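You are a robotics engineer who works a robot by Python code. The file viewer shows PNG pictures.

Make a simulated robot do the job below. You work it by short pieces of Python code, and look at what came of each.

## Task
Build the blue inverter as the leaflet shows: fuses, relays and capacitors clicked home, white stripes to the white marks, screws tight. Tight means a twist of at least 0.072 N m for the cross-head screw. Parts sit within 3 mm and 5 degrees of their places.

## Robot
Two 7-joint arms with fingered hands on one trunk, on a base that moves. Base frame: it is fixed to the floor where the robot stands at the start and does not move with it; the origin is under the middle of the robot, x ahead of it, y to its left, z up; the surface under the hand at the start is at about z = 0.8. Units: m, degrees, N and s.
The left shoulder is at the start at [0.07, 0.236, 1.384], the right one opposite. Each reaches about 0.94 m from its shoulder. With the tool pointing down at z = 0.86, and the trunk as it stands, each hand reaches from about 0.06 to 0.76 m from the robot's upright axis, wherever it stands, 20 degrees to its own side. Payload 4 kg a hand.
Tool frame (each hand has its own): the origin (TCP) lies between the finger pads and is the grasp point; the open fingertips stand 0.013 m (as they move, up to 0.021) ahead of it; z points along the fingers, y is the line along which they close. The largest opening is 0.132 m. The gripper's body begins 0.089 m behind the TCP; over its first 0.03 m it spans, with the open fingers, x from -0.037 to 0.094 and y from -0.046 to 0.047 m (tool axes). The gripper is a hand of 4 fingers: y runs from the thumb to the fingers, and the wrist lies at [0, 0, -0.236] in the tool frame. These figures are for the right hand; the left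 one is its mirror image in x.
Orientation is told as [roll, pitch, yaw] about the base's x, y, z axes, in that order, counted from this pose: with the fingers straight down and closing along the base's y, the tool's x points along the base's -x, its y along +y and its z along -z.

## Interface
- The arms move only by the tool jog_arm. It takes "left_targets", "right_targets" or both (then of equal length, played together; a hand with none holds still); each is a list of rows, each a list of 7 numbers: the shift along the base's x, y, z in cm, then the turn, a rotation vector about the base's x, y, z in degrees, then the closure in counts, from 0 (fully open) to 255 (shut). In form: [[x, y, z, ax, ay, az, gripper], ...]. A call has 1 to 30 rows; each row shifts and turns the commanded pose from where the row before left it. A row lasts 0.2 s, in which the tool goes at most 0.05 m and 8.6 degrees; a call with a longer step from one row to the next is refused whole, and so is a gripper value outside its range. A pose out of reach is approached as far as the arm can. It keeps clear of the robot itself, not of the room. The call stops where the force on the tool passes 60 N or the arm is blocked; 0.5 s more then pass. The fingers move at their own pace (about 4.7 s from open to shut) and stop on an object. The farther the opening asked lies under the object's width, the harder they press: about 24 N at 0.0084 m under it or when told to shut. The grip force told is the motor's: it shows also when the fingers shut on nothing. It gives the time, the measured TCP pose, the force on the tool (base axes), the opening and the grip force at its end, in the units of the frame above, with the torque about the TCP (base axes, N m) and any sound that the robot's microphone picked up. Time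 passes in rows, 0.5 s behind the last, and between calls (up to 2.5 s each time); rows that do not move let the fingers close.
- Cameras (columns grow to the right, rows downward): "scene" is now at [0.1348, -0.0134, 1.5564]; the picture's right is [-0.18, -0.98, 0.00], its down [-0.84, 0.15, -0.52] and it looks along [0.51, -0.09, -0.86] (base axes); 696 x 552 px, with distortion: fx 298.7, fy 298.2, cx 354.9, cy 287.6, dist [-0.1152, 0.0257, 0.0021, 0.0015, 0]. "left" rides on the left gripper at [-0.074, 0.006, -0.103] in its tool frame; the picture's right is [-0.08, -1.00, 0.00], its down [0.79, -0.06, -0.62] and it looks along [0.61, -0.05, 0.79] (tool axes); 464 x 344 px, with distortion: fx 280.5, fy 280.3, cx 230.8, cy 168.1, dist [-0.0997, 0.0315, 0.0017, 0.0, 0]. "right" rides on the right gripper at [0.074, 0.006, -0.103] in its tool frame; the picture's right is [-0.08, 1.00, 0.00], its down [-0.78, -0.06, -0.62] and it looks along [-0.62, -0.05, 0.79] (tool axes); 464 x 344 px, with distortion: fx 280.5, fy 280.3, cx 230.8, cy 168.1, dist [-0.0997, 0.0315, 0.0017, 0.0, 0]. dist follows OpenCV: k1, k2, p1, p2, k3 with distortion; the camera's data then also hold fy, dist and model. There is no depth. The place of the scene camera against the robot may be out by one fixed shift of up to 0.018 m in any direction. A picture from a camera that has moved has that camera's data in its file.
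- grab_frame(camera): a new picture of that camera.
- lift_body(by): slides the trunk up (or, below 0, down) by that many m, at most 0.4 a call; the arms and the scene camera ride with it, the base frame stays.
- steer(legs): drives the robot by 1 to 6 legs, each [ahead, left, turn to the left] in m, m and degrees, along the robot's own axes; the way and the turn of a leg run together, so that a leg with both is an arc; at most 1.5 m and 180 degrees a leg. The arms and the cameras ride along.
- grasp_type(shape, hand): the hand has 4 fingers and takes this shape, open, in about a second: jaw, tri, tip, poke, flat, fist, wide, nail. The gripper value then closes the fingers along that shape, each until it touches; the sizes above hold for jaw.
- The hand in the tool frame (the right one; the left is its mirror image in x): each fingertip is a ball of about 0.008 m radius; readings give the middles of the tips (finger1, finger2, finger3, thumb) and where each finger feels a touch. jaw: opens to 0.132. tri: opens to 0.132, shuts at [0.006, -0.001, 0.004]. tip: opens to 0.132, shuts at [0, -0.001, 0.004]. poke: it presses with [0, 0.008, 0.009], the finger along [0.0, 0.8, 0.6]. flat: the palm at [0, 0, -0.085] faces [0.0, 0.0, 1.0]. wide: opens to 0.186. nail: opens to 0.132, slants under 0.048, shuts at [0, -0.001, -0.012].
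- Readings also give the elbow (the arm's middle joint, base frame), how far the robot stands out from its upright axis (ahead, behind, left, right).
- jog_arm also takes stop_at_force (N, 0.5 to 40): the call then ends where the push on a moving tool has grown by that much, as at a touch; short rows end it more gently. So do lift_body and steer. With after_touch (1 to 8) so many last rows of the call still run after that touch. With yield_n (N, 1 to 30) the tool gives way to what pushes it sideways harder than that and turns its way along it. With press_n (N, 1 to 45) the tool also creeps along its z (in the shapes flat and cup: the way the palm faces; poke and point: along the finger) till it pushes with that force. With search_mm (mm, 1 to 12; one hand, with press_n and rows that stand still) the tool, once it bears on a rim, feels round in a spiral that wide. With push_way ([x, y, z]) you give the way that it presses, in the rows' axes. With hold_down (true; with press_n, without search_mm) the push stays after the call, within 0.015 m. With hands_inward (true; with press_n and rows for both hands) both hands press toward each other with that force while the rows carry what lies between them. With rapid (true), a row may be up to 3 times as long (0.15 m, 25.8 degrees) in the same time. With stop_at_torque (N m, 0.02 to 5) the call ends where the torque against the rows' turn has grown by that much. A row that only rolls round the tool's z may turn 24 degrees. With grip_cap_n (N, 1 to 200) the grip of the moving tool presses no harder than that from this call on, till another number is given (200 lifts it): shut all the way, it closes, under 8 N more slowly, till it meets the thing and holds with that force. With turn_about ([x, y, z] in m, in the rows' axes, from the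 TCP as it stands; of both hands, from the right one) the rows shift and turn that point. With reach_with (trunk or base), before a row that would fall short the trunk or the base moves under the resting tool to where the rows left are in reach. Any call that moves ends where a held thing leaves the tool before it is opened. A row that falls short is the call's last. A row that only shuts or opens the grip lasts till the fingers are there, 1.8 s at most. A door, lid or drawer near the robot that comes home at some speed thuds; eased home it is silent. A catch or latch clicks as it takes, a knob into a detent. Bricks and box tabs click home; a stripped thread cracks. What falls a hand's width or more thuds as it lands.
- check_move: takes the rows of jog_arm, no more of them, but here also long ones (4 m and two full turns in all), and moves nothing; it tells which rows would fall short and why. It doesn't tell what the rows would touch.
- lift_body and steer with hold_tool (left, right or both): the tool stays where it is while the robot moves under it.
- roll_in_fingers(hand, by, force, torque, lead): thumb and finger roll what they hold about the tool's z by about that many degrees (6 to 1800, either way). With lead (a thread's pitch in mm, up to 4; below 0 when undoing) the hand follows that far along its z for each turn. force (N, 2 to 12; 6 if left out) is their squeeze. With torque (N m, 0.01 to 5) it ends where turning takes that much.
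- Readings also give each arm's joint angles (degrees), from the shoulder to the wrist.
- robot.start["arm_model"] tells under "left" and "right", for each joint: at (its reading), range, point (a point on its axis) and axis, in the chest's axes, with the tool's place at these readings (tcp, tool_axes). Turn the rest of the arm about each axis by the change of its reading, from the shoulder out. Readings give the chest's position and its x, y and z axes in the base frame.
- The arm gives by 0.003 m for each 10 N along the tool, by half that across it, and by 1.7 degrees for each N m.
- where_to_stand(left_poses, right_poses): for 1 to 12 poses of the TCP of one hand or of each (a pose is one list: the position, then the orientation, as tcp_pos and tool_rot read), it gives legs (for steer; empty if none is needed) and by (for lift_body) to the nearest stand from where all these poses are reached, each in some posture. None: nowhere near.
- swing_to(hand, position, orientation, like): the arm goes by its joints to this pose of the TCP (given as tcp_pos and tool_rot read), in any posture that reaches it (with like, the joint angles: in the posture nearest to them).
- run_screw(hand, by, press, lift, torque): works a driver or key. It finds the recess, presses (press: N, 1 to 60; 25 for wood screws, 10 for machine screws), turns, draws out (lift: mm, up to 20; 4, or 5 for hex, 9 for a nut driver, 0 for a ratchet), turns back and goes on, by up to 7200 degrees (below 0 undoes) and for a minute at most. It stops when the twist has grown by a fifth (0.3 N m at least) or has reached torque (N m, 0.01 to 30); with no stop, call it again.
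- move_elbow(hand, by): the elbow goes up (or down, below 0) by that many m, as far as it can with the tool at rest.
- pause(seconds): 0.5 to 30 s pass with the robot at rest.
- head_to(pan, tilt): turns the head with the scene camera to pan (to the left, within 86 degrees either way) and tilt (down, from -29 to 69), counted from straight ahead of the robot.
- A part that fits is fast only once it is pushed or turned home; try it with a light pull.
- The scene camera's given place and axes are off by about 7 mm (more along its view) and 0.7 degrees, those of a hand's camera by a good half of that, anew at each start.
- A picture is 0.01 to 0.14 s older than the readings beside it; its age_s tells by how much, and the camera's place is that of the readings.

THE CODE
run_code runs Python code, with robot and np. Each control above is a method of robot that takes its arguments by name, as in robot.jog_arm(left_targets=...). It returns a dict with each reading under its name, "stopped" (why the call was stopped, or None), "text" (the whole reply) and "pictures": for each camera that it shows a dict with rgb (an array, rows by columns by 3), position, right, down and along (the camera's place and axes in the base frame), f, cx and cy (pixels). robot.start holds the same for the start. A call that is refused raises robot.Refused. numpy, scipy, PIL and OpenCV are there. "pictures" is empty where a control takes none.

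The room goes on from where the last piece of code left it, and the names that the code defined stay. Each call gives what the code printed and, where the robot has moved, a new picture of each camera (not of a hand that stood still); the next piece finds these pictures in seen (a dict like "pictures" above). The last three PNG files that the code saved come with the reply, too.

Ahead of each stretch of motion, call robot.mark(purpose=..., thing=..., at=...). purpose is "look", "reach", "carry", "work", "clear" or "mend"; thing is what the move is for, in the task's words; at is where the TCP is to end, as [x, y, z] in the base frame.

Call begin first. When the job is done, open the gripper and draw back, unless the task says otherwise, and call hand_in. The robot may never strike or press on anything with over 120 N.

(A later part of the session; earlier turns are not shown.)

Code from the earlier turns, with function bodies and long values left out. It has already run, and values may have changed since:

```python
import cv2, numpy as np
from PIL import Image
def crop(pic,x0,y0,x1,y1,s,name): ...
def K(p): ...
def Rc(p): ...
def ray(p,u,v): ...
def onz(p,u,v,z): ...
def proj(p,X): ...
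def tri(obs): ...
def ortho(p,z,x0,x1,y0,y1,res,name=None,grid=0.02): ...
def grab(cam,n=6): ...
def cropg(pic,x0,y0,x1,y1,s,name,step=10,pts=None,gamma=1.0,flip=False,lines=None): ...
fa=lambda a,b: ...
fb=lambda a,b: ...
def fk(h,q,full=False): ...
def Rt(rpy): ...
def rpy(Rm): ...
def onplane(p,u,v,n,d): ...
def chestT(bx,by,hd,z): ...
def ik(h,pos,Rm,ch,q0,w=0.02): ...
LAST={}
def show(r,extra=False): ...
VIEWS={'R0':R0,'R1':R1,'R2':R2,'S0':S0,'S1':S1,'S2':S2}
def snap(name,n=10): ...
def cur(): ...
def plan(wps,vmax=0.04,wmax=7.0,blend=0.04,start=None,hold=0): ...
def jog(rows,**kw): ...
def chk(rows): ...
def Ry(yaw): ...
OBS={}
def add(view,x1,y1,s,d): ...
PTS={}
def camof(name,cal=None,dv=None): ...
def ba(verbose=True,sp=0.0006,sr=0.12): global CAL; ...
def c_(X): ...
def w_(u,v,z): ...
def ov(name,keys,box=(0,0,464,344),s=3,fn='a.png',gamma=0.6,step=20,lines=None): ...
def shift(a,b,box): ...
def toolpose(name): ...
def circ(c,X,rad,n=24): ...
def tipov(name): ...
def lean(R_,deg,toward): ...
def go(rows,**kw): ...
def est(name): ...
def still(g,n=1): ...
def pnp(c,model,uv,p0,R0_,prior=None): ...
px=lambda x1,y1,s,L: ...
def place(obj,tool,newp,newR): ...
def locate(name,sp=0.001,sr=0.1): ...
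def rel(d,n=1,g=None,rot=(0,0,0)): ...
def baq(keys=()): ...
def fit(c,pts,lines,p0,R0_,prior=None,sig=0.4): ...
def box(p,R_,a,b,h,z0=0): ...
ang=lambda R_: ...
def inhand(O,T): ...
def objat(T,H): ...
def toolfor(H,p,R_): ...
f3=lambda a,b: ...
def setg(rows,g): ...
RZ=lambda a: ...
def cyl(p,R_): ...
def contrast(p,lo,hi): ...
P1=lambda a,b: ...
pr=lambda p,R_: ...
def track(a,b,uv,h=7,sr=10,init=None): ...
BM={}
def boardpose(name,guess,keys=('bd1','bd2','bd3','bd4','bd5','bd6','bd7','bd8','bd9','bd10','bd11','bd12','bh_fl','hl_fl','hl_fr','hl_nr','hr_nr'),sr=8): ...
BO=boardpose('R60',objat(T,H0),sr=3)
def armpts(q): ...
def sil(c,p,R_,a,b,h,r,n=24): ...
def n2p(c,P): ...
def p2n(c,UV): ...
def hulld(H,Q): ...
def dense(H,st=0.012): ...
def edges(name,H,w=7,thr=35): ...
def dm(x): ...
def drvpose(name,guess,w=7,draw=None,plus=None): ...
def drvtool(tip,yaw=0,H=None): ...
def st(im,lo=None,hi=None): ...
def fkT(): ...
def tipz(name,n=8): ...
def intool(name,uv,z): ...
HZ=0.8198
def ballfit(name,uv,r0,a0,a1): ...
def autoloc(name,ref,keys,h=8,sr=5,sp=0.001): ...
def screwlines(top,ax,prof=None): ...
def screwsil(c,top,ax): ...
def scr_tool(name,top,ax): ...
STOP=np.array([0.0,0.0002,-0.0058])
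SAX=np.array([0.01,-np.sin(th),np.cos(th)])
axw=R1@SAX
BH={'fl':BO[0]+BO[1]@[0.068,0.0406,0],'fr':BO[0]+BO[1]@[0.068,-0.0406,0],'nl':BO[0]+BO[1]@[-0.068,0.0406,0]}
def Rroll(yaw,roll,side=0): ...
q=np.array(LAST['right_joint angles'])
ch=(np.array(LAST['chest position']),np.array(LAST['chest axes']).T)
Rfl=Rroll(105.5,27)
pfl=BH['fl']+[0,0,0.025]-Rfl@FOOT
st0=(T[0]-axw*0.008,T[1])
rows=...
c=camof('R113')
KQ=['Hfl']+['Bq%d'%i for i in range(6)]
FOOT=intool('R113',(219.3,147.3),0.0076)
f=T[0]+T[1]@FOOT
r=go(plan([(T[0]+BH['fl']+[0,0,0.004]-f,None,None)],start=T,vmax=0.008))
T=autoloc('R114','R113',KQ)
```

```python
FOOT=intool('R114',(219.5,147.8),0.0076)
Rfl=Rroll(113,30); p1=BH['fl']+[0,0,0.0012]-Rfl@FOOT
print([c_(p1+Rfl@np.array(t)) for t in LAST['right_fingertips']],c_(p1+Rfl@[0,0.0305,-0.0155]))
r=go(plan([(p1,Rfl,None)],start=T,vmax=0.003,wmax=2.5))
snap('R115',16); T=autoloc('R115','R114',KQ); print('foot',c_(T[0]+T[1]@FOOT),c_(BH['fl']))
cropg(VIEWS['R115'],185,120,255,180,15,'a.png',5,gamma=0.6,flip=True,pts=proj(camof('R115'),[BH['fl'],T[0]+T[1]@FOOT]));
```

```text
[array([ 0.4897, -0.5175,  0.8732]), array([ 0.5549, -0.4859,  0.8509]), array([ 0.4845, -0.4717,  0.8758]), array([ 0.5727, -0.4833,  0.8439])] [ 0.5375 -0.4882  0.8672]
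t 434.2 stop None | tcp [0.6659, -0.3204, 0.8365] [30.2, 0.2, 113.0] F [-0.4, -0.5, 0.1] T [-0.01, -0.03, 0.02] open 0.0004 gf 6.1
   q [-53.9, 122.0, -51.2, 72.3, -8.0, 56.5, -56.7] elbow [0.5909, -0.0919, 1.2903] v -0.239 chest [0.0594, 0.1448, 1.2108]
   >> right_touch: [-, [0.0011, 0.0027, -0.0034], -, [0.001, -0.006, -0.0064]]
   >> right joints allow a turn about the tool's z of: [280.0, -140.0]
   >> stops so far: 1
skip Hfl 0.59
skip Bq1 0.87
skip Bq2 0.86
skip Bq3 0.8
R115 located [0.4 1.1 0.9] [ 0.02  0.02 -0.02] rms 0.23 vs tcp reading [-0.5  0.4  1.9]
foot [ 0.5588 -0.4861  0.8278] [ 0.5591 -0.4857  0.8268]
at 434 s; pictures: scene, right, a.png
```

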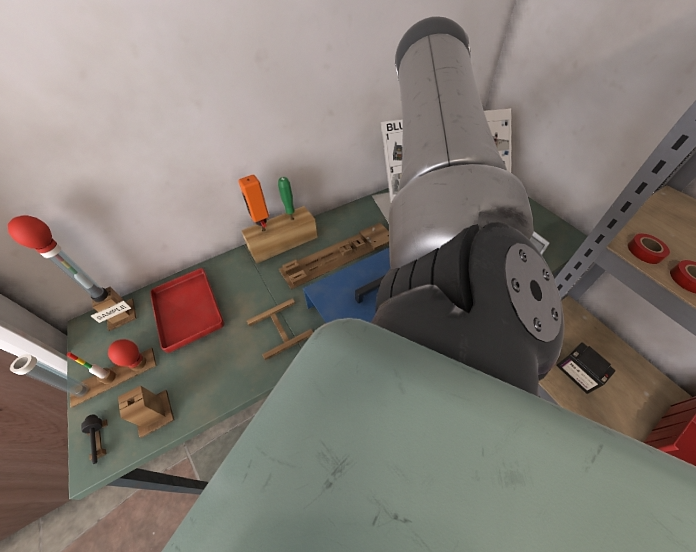

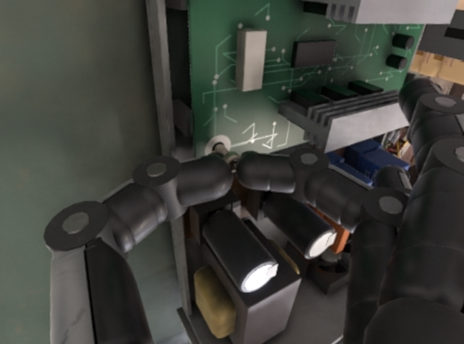

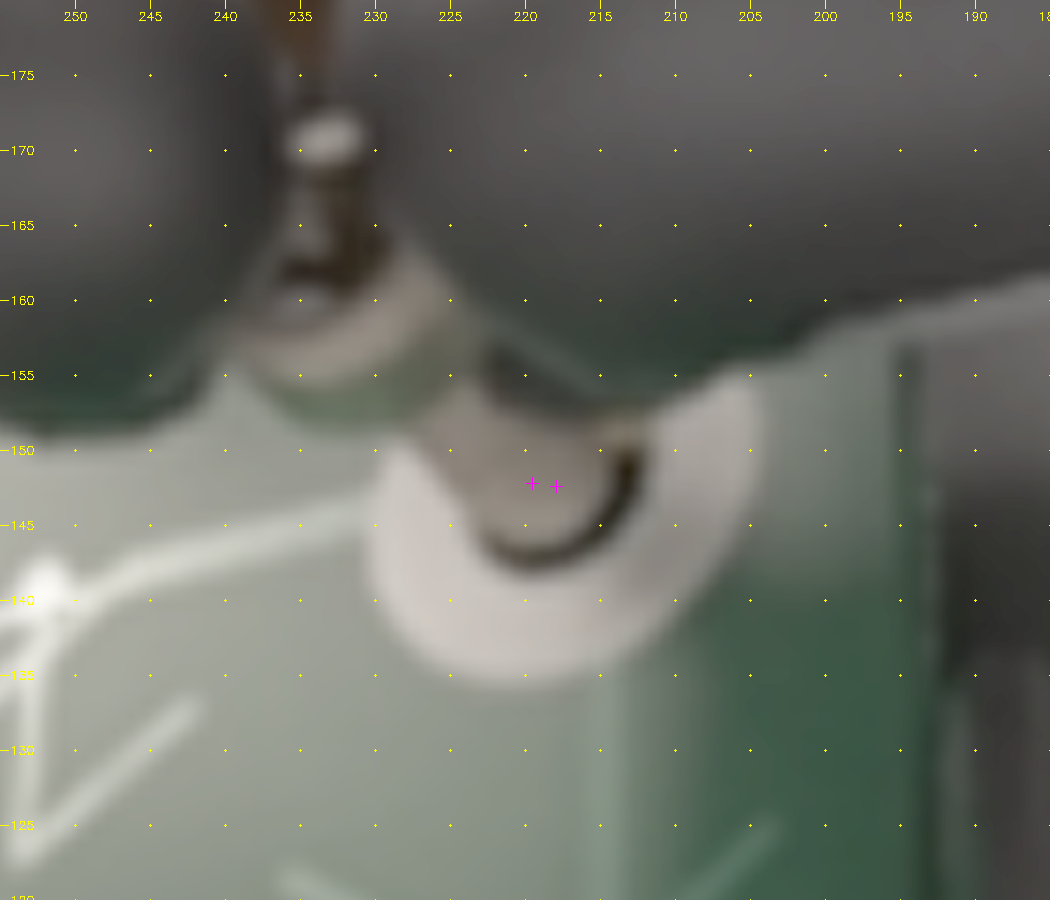

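```python
r=jog(rel(w_(0.0003,0.0002,-0.001),1)+rel((0,0,-0.008),8),stop_at_force=2.2)
snap('R116',12); T=autoloc('R116','R115',[k for k in KQ if ('R115',k) in OBS]); print('foot',c_(T[0]+T[1]@FOOT),c_(BH['fl']),c_(est('R116')[0]))
cropg(VIEWS['R116'],185,120,255,180,15,'a.png',5,gamma=0.6,flip=True,pts=proj(camof('R116'),[BH['fl'],T[0]+T[1]@FOOT]));
```

```text
t 436.5 stop stopped in row 9 (right hand): the force on the tool changed by as much as was asked; the commanded pose now lies on the row's line, as far along as the tool got | tcp [0.6637, -0.3196, 0.8301] [30.1, 0.2, 112.9] F [0.0, -1.9, 0.3] T [-0.06, -0.02, -0.03] open 0.0007 gf 6.3
   q [-55.2, 121.5, -49.8, 71.8, -8.1, 56.1, -56.4] elbow [0.5947, -0.0886, 1.2866] v -0.237 chest [0.0594, 0.1446, 1.2107]
   >> right_touch: [-, [0.0009, 0.0023, -0.0034], -, [0.0013, -0.006, -0.0047]]
   >> right joints allow a turn about the tool's z of: [280.0, -130.0]
   >> stops so far: 1
   >> stopped in row 9 (right hand): the force on the tool changed by as much as was asked; the commanded pose now lies on the row's line, as far along as the tool got
skip Bq0 0.85
R116 located [1.  0.8 0.4] [ 0.02  0.01 -0.01] rms 0.28 vs tcp reading [2.1 0.4 1.1]
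foot [ 0.5594 -0.4855  0.8206] [ 0.5591 -0.4857  0.8268] [ 0.5563 -0.4856  0.8312]
at 437 s; pictures: scene, right, a.png
```

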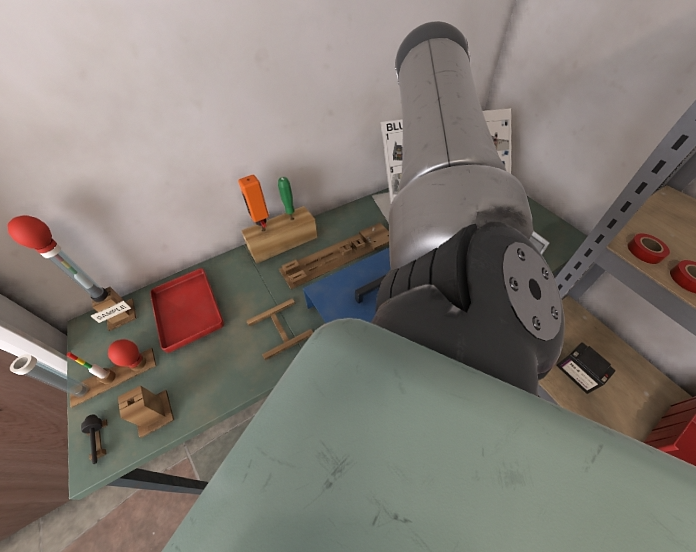

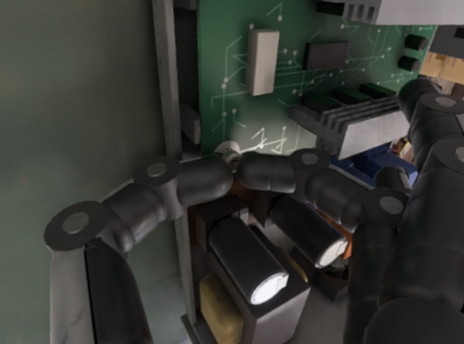

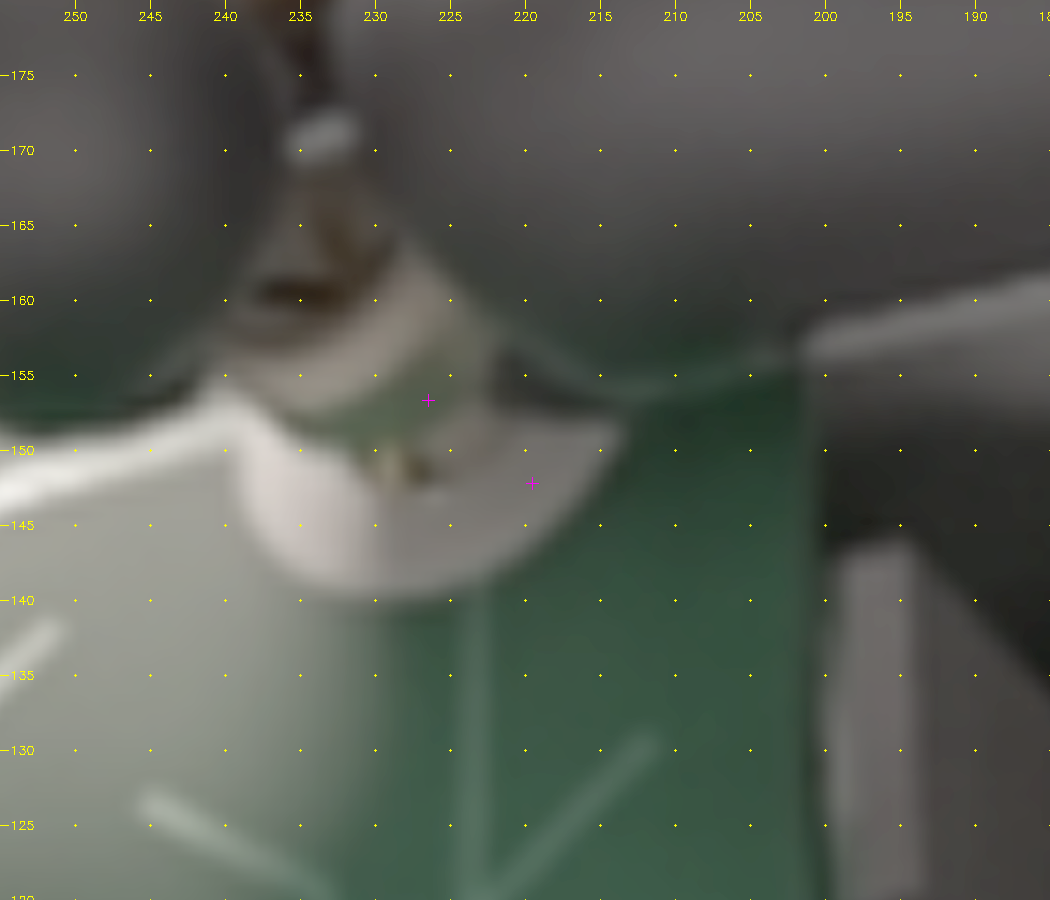

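```python
robot.mark(purpose='clear',thing='screw',at=[float(x) for x in T[0]+[0,0,0.025]])
r=jog(rel((0,0,0.0013),1)+still(230,1)); print(LAST['right_fingertips']); snap('R117',8)
if LAST['right_opening']>0.010 and not r['stopped']:
    r=jog(rel(w_(0.002,0,0.006),2)+rel((0,0,0.016),2))
snap('R118',12)
Image.fromarray(np.vstack([cropg(VIEWS[n],185,120,265,180,11,None,5,gamma=0.6,flip=True) for n in('R117','R118')])).save('a.png')
```

```text
t 438.2 stop None | tcp [0.6644, -0.3201, 0.8307] [30.1, 0.2, 113.0] F [-0.3, 0.0, 0.2] T [0.02, 0.0, 0.01] open 0.0149 gf 0.1
   q [-55.0, 121.6, -50.0, 71.9, -8.1, 56.2, -56.4] elbow [0.5929, -0.0916, 1.2875] v -0.239 chest [0.0594, 0.1449, 1.2108]
   >> right_touch: [-, -, -, [0.0005, -0.0268, -0.0062]]
   >> right joints allow a turn about the tool's z of: [280.0, -130.0]
   >> stops so far: 1
[[0.0232, 0.1011, -0.011], [0.0002, 0.0147, -0.0106], [-0.0233, 0.1014, -0.0111], [-0.0008, -0.019, -0.0125]]
t 439.4 stop None | tcp [0.6672, -0.3206, 0.8538] [30.1, 0.2, 112.9] F [0.3, -0.1, -0.4] T [0.03, 0.01, 0.01] open 0.0136 gf 0.1
   q [-51.3, 123.5, -53.6, 73.1, -8.0, 57.5, -57.1] elbow [0.5928, -0.0845, 1.3038] v -0.232 chest [0.0593, 0.145, 1.2107]
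   >> right joints allow a turn about the tool's z of: [280.0, -140.0]
   >> stops so far: 1
at 439 s; pictures: scene, right, a.png
```

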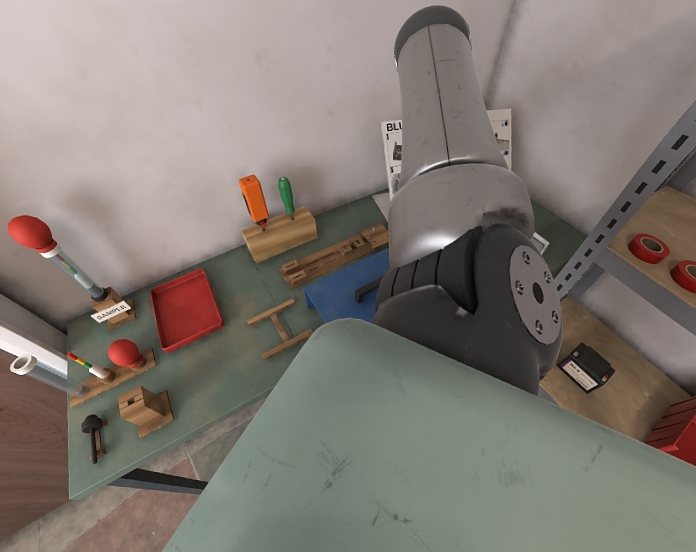

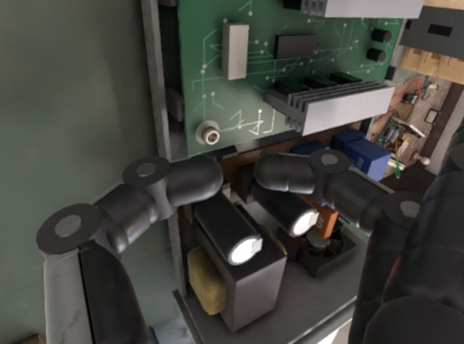

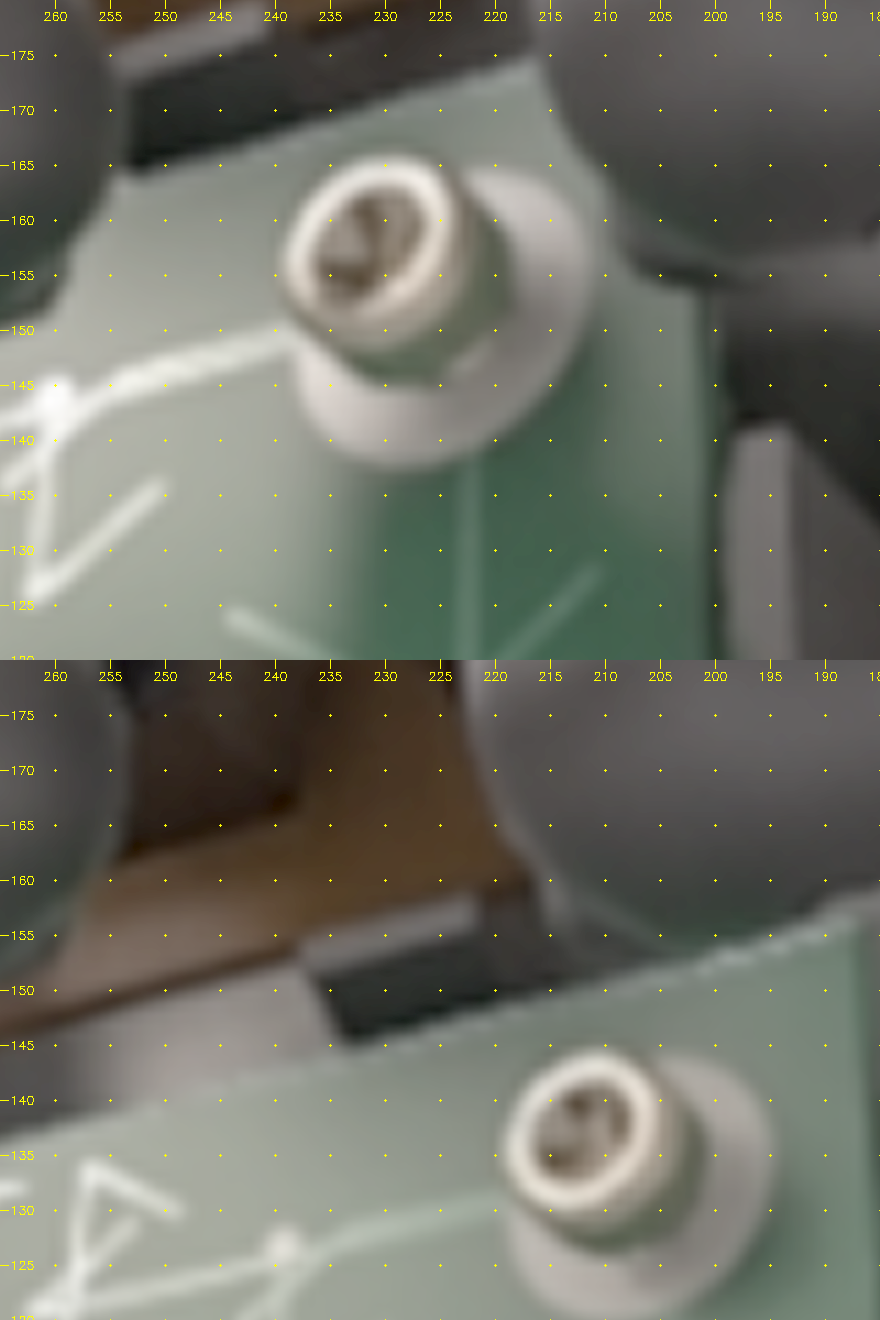

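```python
T=autoloc('R118','R115',[k for k in KQ if ('R115',k) in OBS]); autoloc('R117','R115',[k for k in KQ if ('R115',k) in OBS])
X,e=tri([(camof('R117'),231.6,157.7),(camof('R118'),211.9,137.3)]); print('fl head',c_(X),e)
R2=Rroll(89,7); NP=np.array([0,-0.0012,-0.0099]); p2=PTS['h2']-R2@NP
robot.mark(purpose='reach',thing='second screw',at=[float(x) for x in p2])
rows=plan([(T[0]+w_(0.012,0,0.06),Rroll(110,27),222),(w_(0.735,-0.31,0.925),R2,None),(p2+[0,0,0.016],R2,None)],start=T,vmax=0.03,blend=0.04)
r=go(rows)
if not r['stopped']:
    snap('R119',24); KB=['hole1','hole3','h2','blk_fr','blk_fl','blk_nl','blk_nr']; ov('R119',KB,box=(170,70,390,230),s=6,fn='a.png',step=10,gamma=0.6); print({k:np.round((np.array([390,230])-proj(camof('R119'),PTS[k])[0])*6).tolist() for k in KB})
```

```text
R118 located [-0.5  0.   1.2] [ 0.01  0.03 -0.  ] rms 0.18 vs tcp reading [0.3 1.4 1. ]
skip Bq0 0.83
R117 located [0.9 0.7 0.9] [ 0.01  0.02 -0.01] rms 0.36 vs tcp reading [1.5 1.4 1.7]
fl head [ 0.5594 -0.4856  0.8329] [array([ 0., -0.]), array([-0.,  0.])]
t 443.3 stop None | tcp [0.7962, -0.0961, 0.8238] [7.2, 0.1, 88.7] F [-0.4, 0.3, 0.7] T [-0.03, 0.01, 0.0] open 0.0164 gf 0.0
   q [-44.6, 125.0, -26.9, 78.2, -17.7, 42.1, -22.9] elbow [0.5868, -0.0716, 1.3243] v -0.218 chest [0.0597, 0.1457, 1.2123]
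   >> right joints allow a turn about the tool's z of: [230.0, -180.0]
   >> stops so far: 1
{'hole1': [451.0, 492.0], 'hole3': [569.0, 977.0], 'h2': [958.0, 480.0], 'blk_fr': [1422.0, 824.0], 'blk_fl': [1019.0, 155.0], 'blk_nl': [220.0, 448.0], 'blk_nr': [328.0, 1286.0]}
at 443 s; pictures: scene, right, a.png
```

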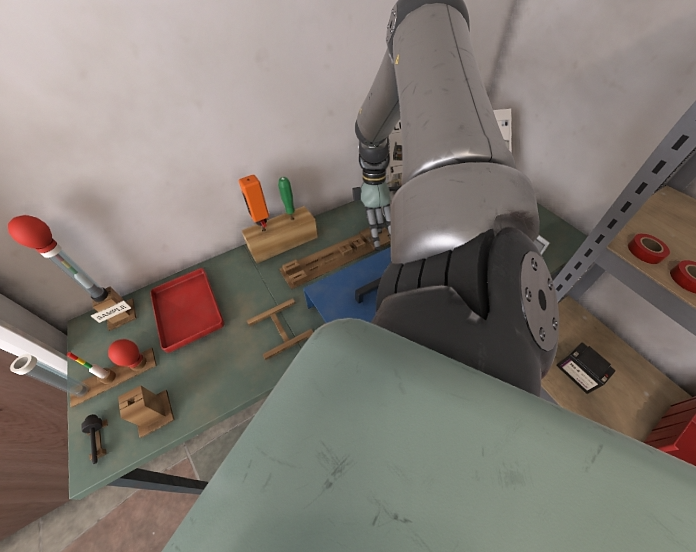

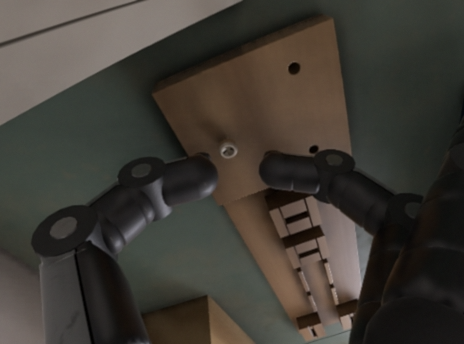

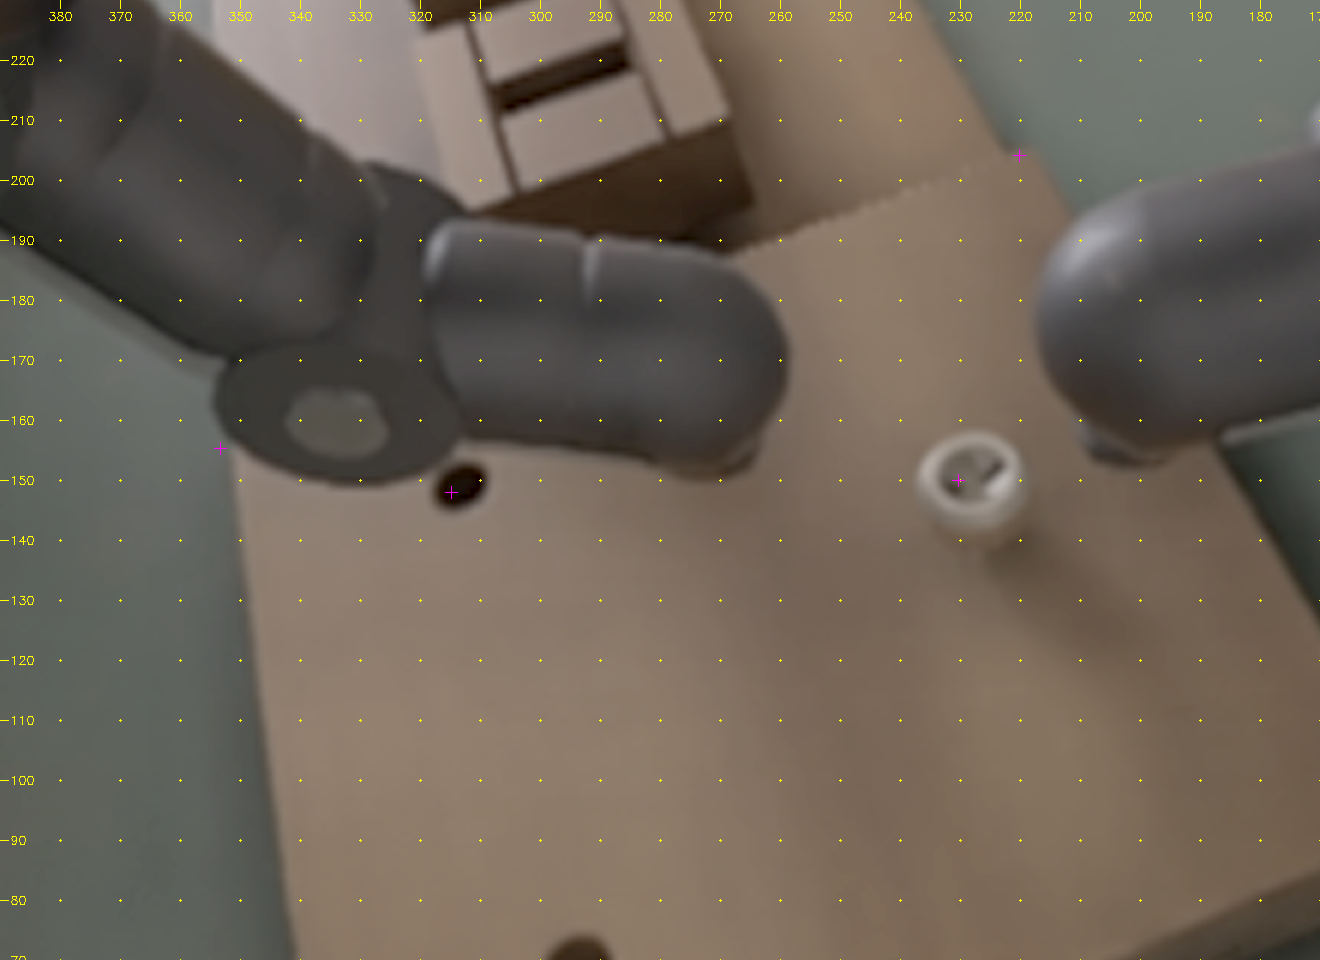

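```python
add('R119',390,230,6,{'hole1':(461,486),'h2':(971,474),'blk_fl':(1031,149),'ks_fr':(730,119),'ks_nr':(468,209)}); OBS[('R119','hole3')]=(293.7,68.4)
T=locate('R119'); print(proj(camof('R119'),[w_(0.7235,-0.2733,0.8168),w_(0.7104,-0.2719,0.8146)]))
d=PTS['h2']-(T[0]+T[1]@NP); print(d*1e3)
r=go(plan([(T[0]+d+[0,0,0.0035],None,None)],start=T,vmax=0.008))
if not r['stopped']: r=jog(rel((0,0,-0.007),6),stop_at_force=2.5)
snap('R120',16); KB2=['hole3','h2','blk_fl','ks_fr','ks_nr']; T=autoloc('R120','R119',KB2); print(c_(T[0]),np.round(T[1].T@(onz(camof('R120'),*OBS[('R120','h2')],HZ)-T[0])*1e3,1) if ('R120','h2') in OBS else np.round(T[1].T@(PTS['h2']-T[0])*1e3,1))
ov('R120',KB2,box=(170,100,390,250),s=6,fn='a.png',step=10,gamma=0.6)
```

```text
R119 located [-0.9 -0.1 -0.4] [-0.01 -0.01  0.14] rms 0.78 vs tcp reading [ 1.1 -0.3  0.7]
[[287.9713 180.0887]
 [310.0467 170.795 ]]
[  0.7703  -0.3242 -14.3911]
t 444.5 stop None | tcp [0.7972, -0.0973, 0.8124] [7.2, 0.1, 88.7] F [0.4, -0.5, -0.4] T [-0.03, 0.03, 0.0] open 0.0164 gf 0.1
   q [-46.9, 124.3, -25.3, 77.2, -17.3, 41.6, -22.7] elbow [0.5915, -0.0718, 1.3157] v -0.220 chest [0.0598, 0.1456, 1.2124]
   >> right joints allow a turn about the tool's z of: [230.0, -180.0]
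   >> stops so far: 1
t 445.9 stop stopped in row 4 (right hand): the force on the tool changed by as much as was asked; the commanded pose now lies on the row's line, as far along as the tool got | tcp [0.7978, -0.0967, 0.8108] [7.1, 0.2, 88.7] F [0.6, 0.3, 1.2] T [0.0, -0.05, -0.02] open 0.0173 gf 0.1
   q [-47.2, 124.2, -25.1, 77.1, -17.3, 41.5, -22.7] elbow [0.593, -0.0716, 1.315] v -0.220 chest [0.0596, 0.1458, 1.2124]
   >> right_touch: [-, -, -, [0.0002, -0.019, -0.0027]]
   >> right joints allow a turn about the tool's z of: [230.0, -180.0]
   >> stops so far: 1
   >> stopped in row 4 (right hand): the force on the tool changed by as much as was asked; the commanded pose now lies on the row's line, as far along as the tool got
skip ks_nr 0.5
R120 located [ 1.  -0.1 -0.1] [-0.   -0.03 -0.02] rms 0.23 vs tcp reading [0.3 0.4 1. ]
[ 0.7434 -0.3061  0.8118] [ 0.5 -1.5 -8.2]
at 446 s; pictures: scene, right, a.png
```

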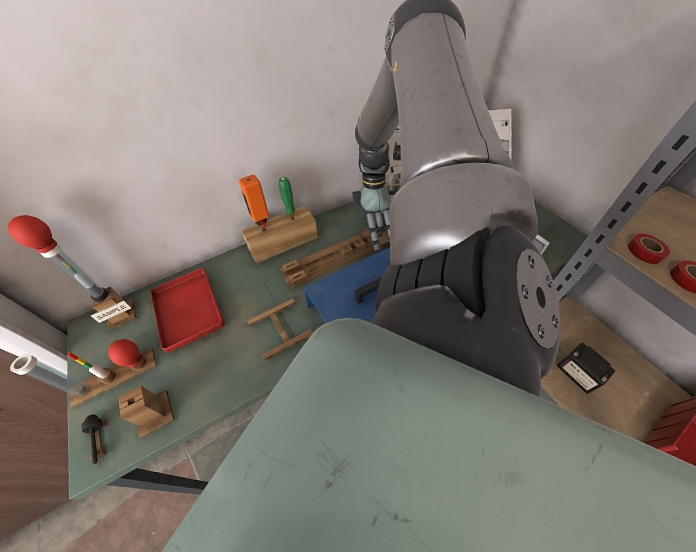

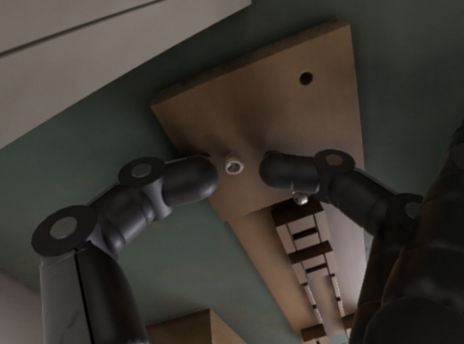

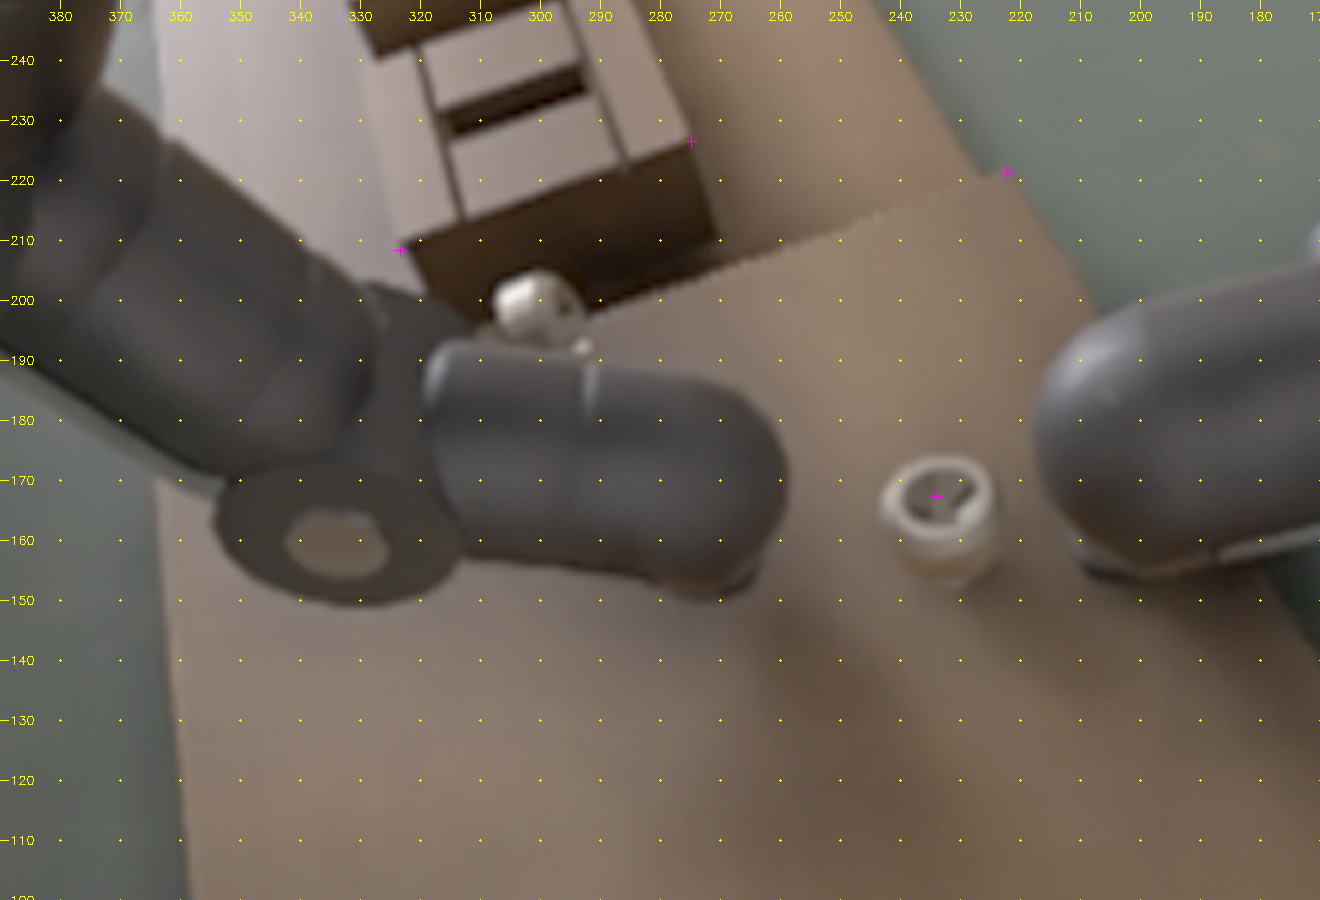

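```python
r=jog(rel((0,0,-0.001),1)+still(255,1)+still(255,3),grip_cap_n=6)
if r['stopped'] and LAST['right_grip_force']<3: r=jog(still(255,1)+still(255,3),grip_cap_n=6)
print(LAST['right_fingertips']); snap('R121',6)
robot.mark(purpose='carry',thing='second screw',at=[float(x) for x in BH['fr']+[0,0,0.004]])
if not r['stopped']:
    r=jog(rel((0,0,.006),10)+still(255,1)); print(LAST['right_fingertips'])
snap('R122',6)
Image.fromarray(np.vstack([cropg(VIEWS[n],190,135,290,185,12,None,10,gamma=0.55,flip=True) for n in('R121','R122')])).save('a.png')
```

```text
t 448.1 stop None | tcp [0.7976, -0.0967, 0.8103] [7.2, 0.2, 88.7] F [-1.2, -0.9, 2.0] T [0.02, 0.02, 0.02] open 0.0046 gf 5.2
   q [-47.4, 124.1, -25.0, 77.0, -17.3, 41.5, -22.7] elbow [0.593, -0.0716, 1.315] v -0.220 chest [0.0594, 0.1458, 1.2124]
   >> right_mean force: [-0.65, -0.09, 1.96]
   >> right_touch: [-, [0.0009, 0.0028, -0.0072], -, [0.0011, -0.0046, -0.0106]]
   >> right joints allow a turn about the tool's z of: [230.0, -180.0]
   >> stops so far: 1
[[0.0227, 0.0906, -0.0028], [-0.0008, 0.0089, -0.0125], [-0.0226, 0.0876, -0.0025], [0.0004, -0.0112, -0.0127]]
t 450.4 stop None | tcp [0.7978, -0.0976, 0.815] [7.2, 0.2, 88.7] F [-0.7, 1.4, -0.4] T [-0.02, 0.02, 0.0] open 0.0027 gf 5.6
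   q [-46.3, 124.4, -25.7, 77.4, -17.5, 41.8, -22.8] elbow [0.5902, -0.0741, 1.3179] v -0.221 chest [0.0598, 0.1457, 1.2124]
   >> right_touch: [-, [0.001, 0.0027, -0.0039], -, [0.0019, -0.0055, -0.0063]]
   >> right joints allow a turn about the tool's z of: [230.0, -180.0]
   >> stops so far: 1
[[0.0226, 0.0779, 0.0039], [-0.0005, 0.0075, -0.0115], [-0.023, 0.0784, 0.004], [0.0004, -0.0112, -0.0127]]
at 450 s; pictures: scene, right, a.png
```

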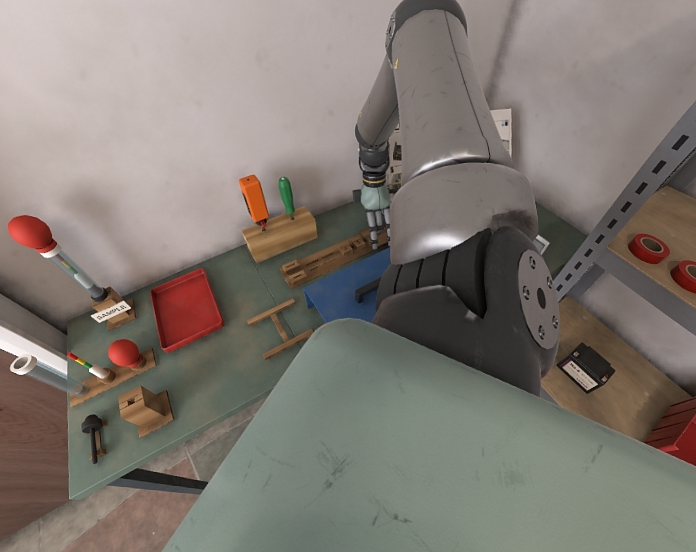

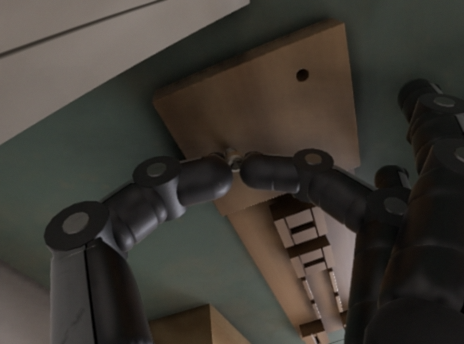

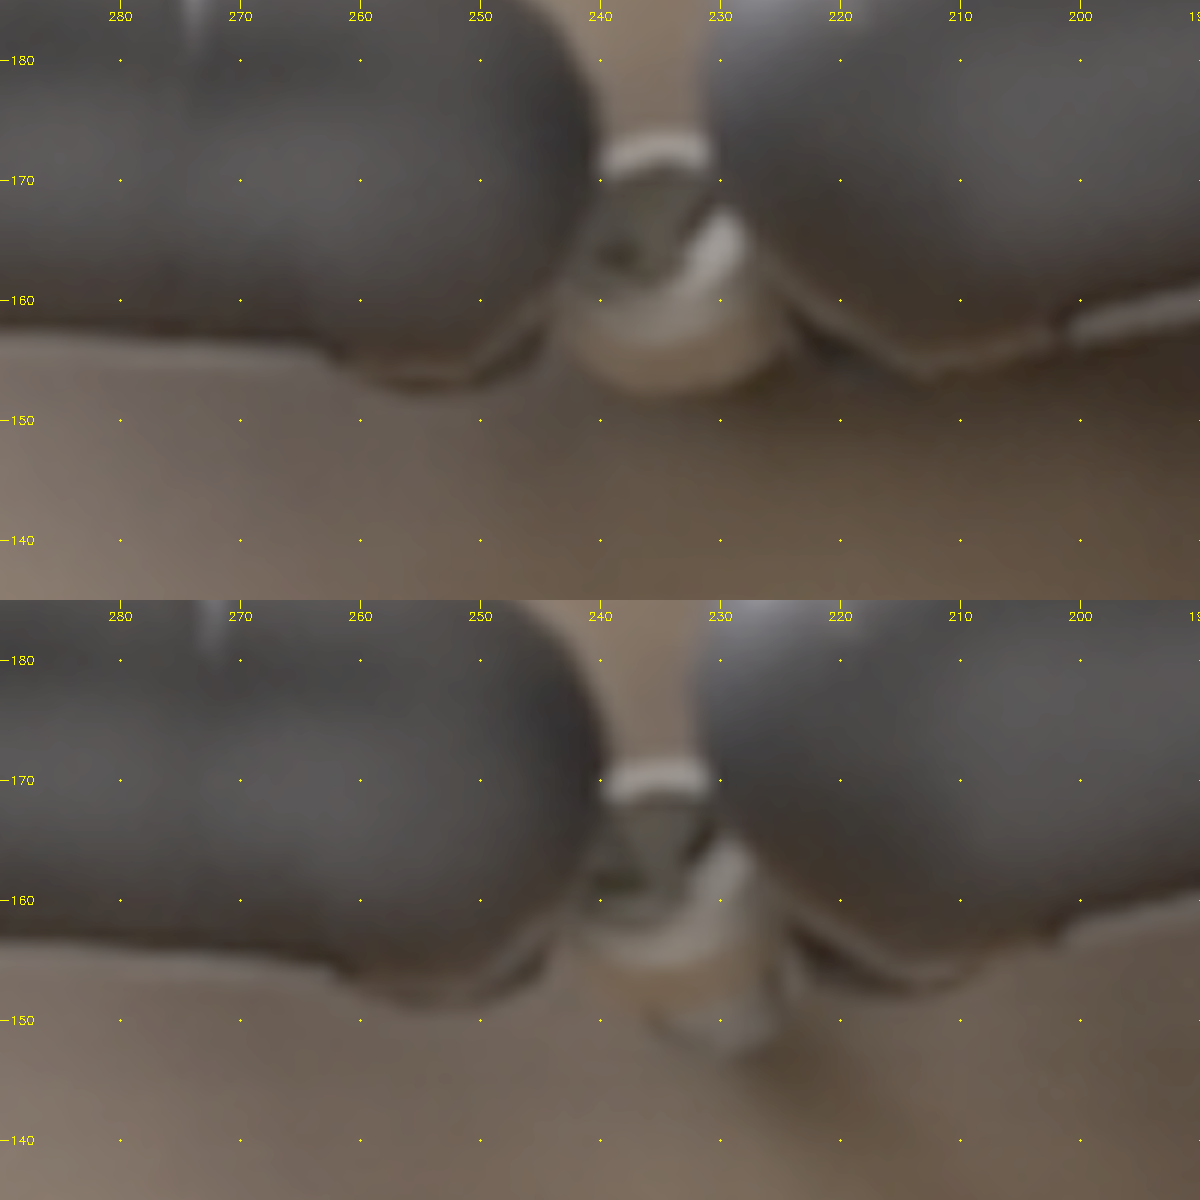

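```python
import inspect
robot.mark(purpose='carry',thing='second screw to the far right hole of the circuit board',at=[float(x) for x in w_(0.5592,-0.5669,0.835)])
r=jog(rel([0,0,0.004],6)+rel([0,0,0.006],7))
snap('R123'); ov('R123',[],(160,90,300,220),6,'a.png')
print(LAST['right_fingertips'])
```

```text
t 453.3 stop None | tcp [0.7988, -0.0973, 0.8245] [7.2, 0.2, 88.7] F [-0.5, 0.3, 0.2] T [-0.02, -0.01, 0.04] open 0.0017 gf 5.8
   q [-44.3, 125.1, -27.0, 78.0, -18.0, 42.4, -23.1] elbow [0.5876, -0.0712, 1.3281] v -0.218 chest [0.0599, 0.1457, 1.2124]
   >> right_touch: [-, [0.0015, 0.0033, -0.0038], -, [0.0016, -0.0047, -0.0067]]
   >> right joints allow a turn about the tool's z of: [230.0, -190.0]
   >> stops so far: 1
[[0.0232, 0.0764, 0.0038], [-0.0005, 0.0075, -0.0115], [-0.023, 0.0784, 0.004], [-0.0007, -0.0108, -0.0129]]
at 453 s; pictures: scene, right, a.png
```

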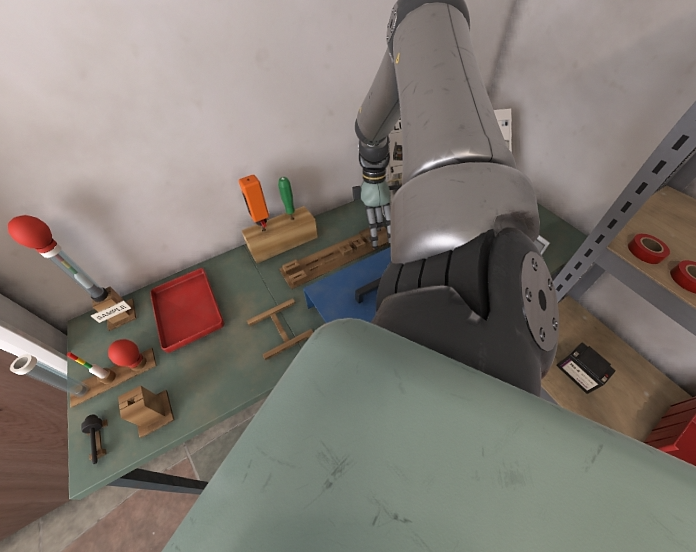

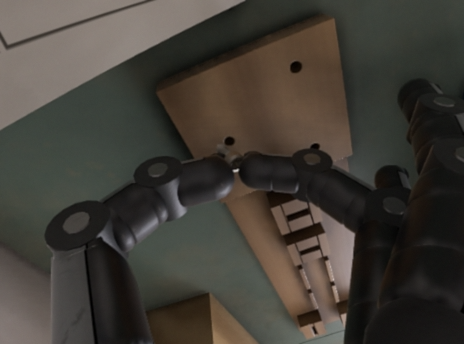

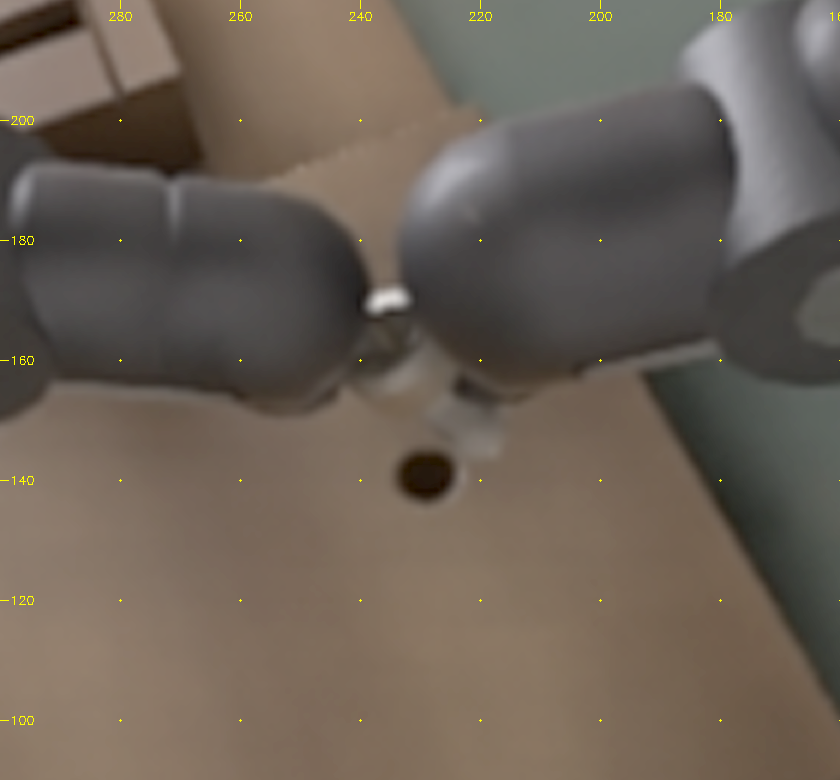

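```python
print(STOP,SAX,FOOT,list(VIEWS)[-20:])
for n in list(VIEWS)[-14:]: print(n,np.round(c_(VIEWS[n]['tcp']),4),VIEWS[n]['rot'])
ims=[]
for n in ['R113','R115','R116','R123']:
    ims.append(cropg(VIEWS[n],205,130,255,180,9,None,10,gamma=.6,flip=True))
ims2=[]
for n in ['R113','R115','R116','R123']:
    ims2.append(cropg(VIEWS[n],205,130,255,180,9,None,10,gamma=.6,flip=True,lines=scr_tool(n,STOP,SAX)))
Image.fromarray(np.vstack([np.hstack(ims),np.hstack(ims2)])).save('a.png')
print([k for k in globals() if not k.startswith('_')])
```

```text
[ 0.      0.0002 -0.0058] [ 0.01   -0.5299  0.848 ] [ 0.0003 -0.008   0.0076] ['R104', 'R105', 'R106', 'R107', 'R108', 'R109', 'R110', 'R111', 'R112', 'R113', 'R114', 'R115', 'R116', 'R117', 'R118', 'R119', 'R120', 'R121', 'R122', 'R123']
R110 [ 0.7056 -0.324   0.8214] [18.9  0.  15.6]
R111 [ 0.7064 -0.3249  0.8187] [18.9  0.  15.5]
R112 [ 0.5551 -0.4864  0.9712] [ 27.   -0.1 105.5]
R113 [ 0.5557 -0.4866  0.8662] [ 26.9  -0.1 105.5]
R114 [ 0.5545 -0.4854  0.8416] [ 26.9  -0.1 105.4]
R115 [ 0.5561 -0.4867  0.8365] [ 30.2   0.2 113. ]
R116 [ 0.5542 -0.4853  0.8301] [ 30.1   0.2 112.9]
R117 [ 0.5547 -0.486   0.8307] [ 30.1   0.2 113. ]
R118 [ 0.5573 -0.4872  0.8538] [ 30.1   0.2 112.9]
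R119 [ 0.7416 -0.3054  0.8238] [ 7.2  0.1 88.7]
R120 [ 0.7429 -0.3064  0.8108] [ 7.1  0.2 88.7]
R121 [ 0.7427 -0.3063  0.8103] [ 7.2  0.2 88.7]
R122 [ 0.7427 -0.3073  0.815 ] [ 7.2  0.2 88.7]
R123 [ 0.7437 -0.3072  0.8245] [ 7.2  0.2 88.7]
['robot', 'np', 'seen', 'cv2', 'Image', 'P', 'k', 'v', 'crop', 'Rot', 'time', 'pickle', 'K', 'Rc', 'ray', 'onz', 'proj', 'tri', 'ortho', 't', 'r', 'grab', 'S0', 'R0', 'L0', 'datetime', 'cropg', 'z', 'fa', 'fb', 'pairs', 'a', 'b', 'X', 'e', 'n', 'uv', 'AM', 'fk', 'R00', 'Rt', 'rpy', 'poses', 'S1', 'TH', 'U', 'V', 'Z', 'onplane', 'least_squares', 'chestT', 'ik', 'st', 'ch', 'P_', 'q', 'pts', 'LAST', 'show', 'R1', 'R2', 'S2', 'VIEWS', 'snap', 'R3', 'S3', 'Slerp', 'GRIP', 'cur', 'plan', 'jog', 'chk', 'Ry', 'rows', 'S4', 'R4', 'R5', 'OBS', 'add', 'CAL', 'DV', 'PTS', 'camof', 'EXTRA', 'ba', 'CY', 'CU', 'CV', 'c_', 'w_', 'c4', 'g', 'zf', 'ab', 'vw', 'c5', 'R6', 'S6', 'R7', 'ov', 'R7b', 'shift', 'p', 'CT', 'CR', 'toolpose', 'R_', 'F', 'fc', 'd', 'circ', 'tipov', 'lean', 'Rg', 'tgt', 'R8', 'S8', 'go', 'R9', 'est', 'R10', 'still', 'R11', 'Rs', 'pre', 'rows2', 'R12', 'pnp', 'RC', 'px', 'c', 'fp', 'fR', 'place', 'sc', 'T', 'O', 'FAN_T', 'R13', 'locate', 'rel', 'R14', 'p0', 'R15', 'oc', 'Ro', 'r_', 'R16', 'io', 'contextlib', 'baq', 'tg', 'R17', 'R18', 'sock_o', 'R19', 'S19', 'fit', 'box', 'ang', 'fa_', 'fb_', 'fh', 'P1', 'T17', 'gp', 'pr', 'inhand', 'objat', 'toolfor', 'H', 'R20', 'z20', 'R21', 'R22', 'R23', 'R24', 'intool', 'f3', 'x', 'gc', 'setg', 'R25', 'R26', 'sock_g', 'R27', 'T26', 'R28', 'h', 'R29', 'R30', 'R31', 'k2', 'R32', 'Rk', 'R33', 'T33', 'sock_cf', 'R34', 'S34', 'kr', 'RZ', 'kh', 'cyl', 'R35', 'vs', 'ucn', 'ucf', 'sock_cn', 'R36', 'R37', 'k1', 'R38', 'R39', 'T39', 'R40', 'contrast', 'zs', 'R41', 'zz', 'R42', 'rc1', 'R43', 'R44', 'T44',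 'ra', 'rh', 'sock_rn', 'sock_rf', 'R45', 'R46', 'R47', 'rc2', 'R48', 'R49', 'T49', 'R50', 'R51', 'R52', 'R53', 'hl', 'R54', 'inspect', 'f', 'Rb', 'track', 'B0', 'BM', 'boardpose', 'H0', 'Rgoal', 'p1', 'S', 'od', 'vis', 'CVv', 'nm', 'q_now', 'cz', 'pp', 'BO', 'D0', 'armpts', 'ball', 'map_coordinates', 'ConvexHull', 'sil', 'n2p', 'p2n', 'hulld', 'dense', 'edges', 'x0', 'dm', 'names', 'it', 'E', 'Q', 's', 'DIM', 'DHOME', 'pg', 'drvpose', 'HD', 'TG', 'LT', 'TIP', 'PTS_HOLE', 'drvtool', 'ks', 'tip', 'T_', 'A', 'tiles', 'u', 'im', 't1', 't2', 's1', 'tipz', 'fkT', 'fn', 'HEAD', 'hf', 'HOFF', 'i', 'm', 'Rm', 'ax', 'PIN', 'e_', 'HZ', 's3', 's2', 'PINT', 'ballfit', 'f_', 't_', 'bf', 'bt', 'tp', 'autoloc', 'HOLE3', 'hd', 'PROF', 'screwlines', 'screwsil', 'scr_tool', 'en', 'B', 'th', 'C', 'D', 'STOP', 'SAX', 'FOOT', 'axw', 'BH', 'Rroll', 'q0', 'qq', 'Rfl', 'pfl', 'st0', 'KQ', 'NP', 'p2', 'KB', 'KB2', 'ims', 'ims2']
at 453 s; pictures: a.png
```

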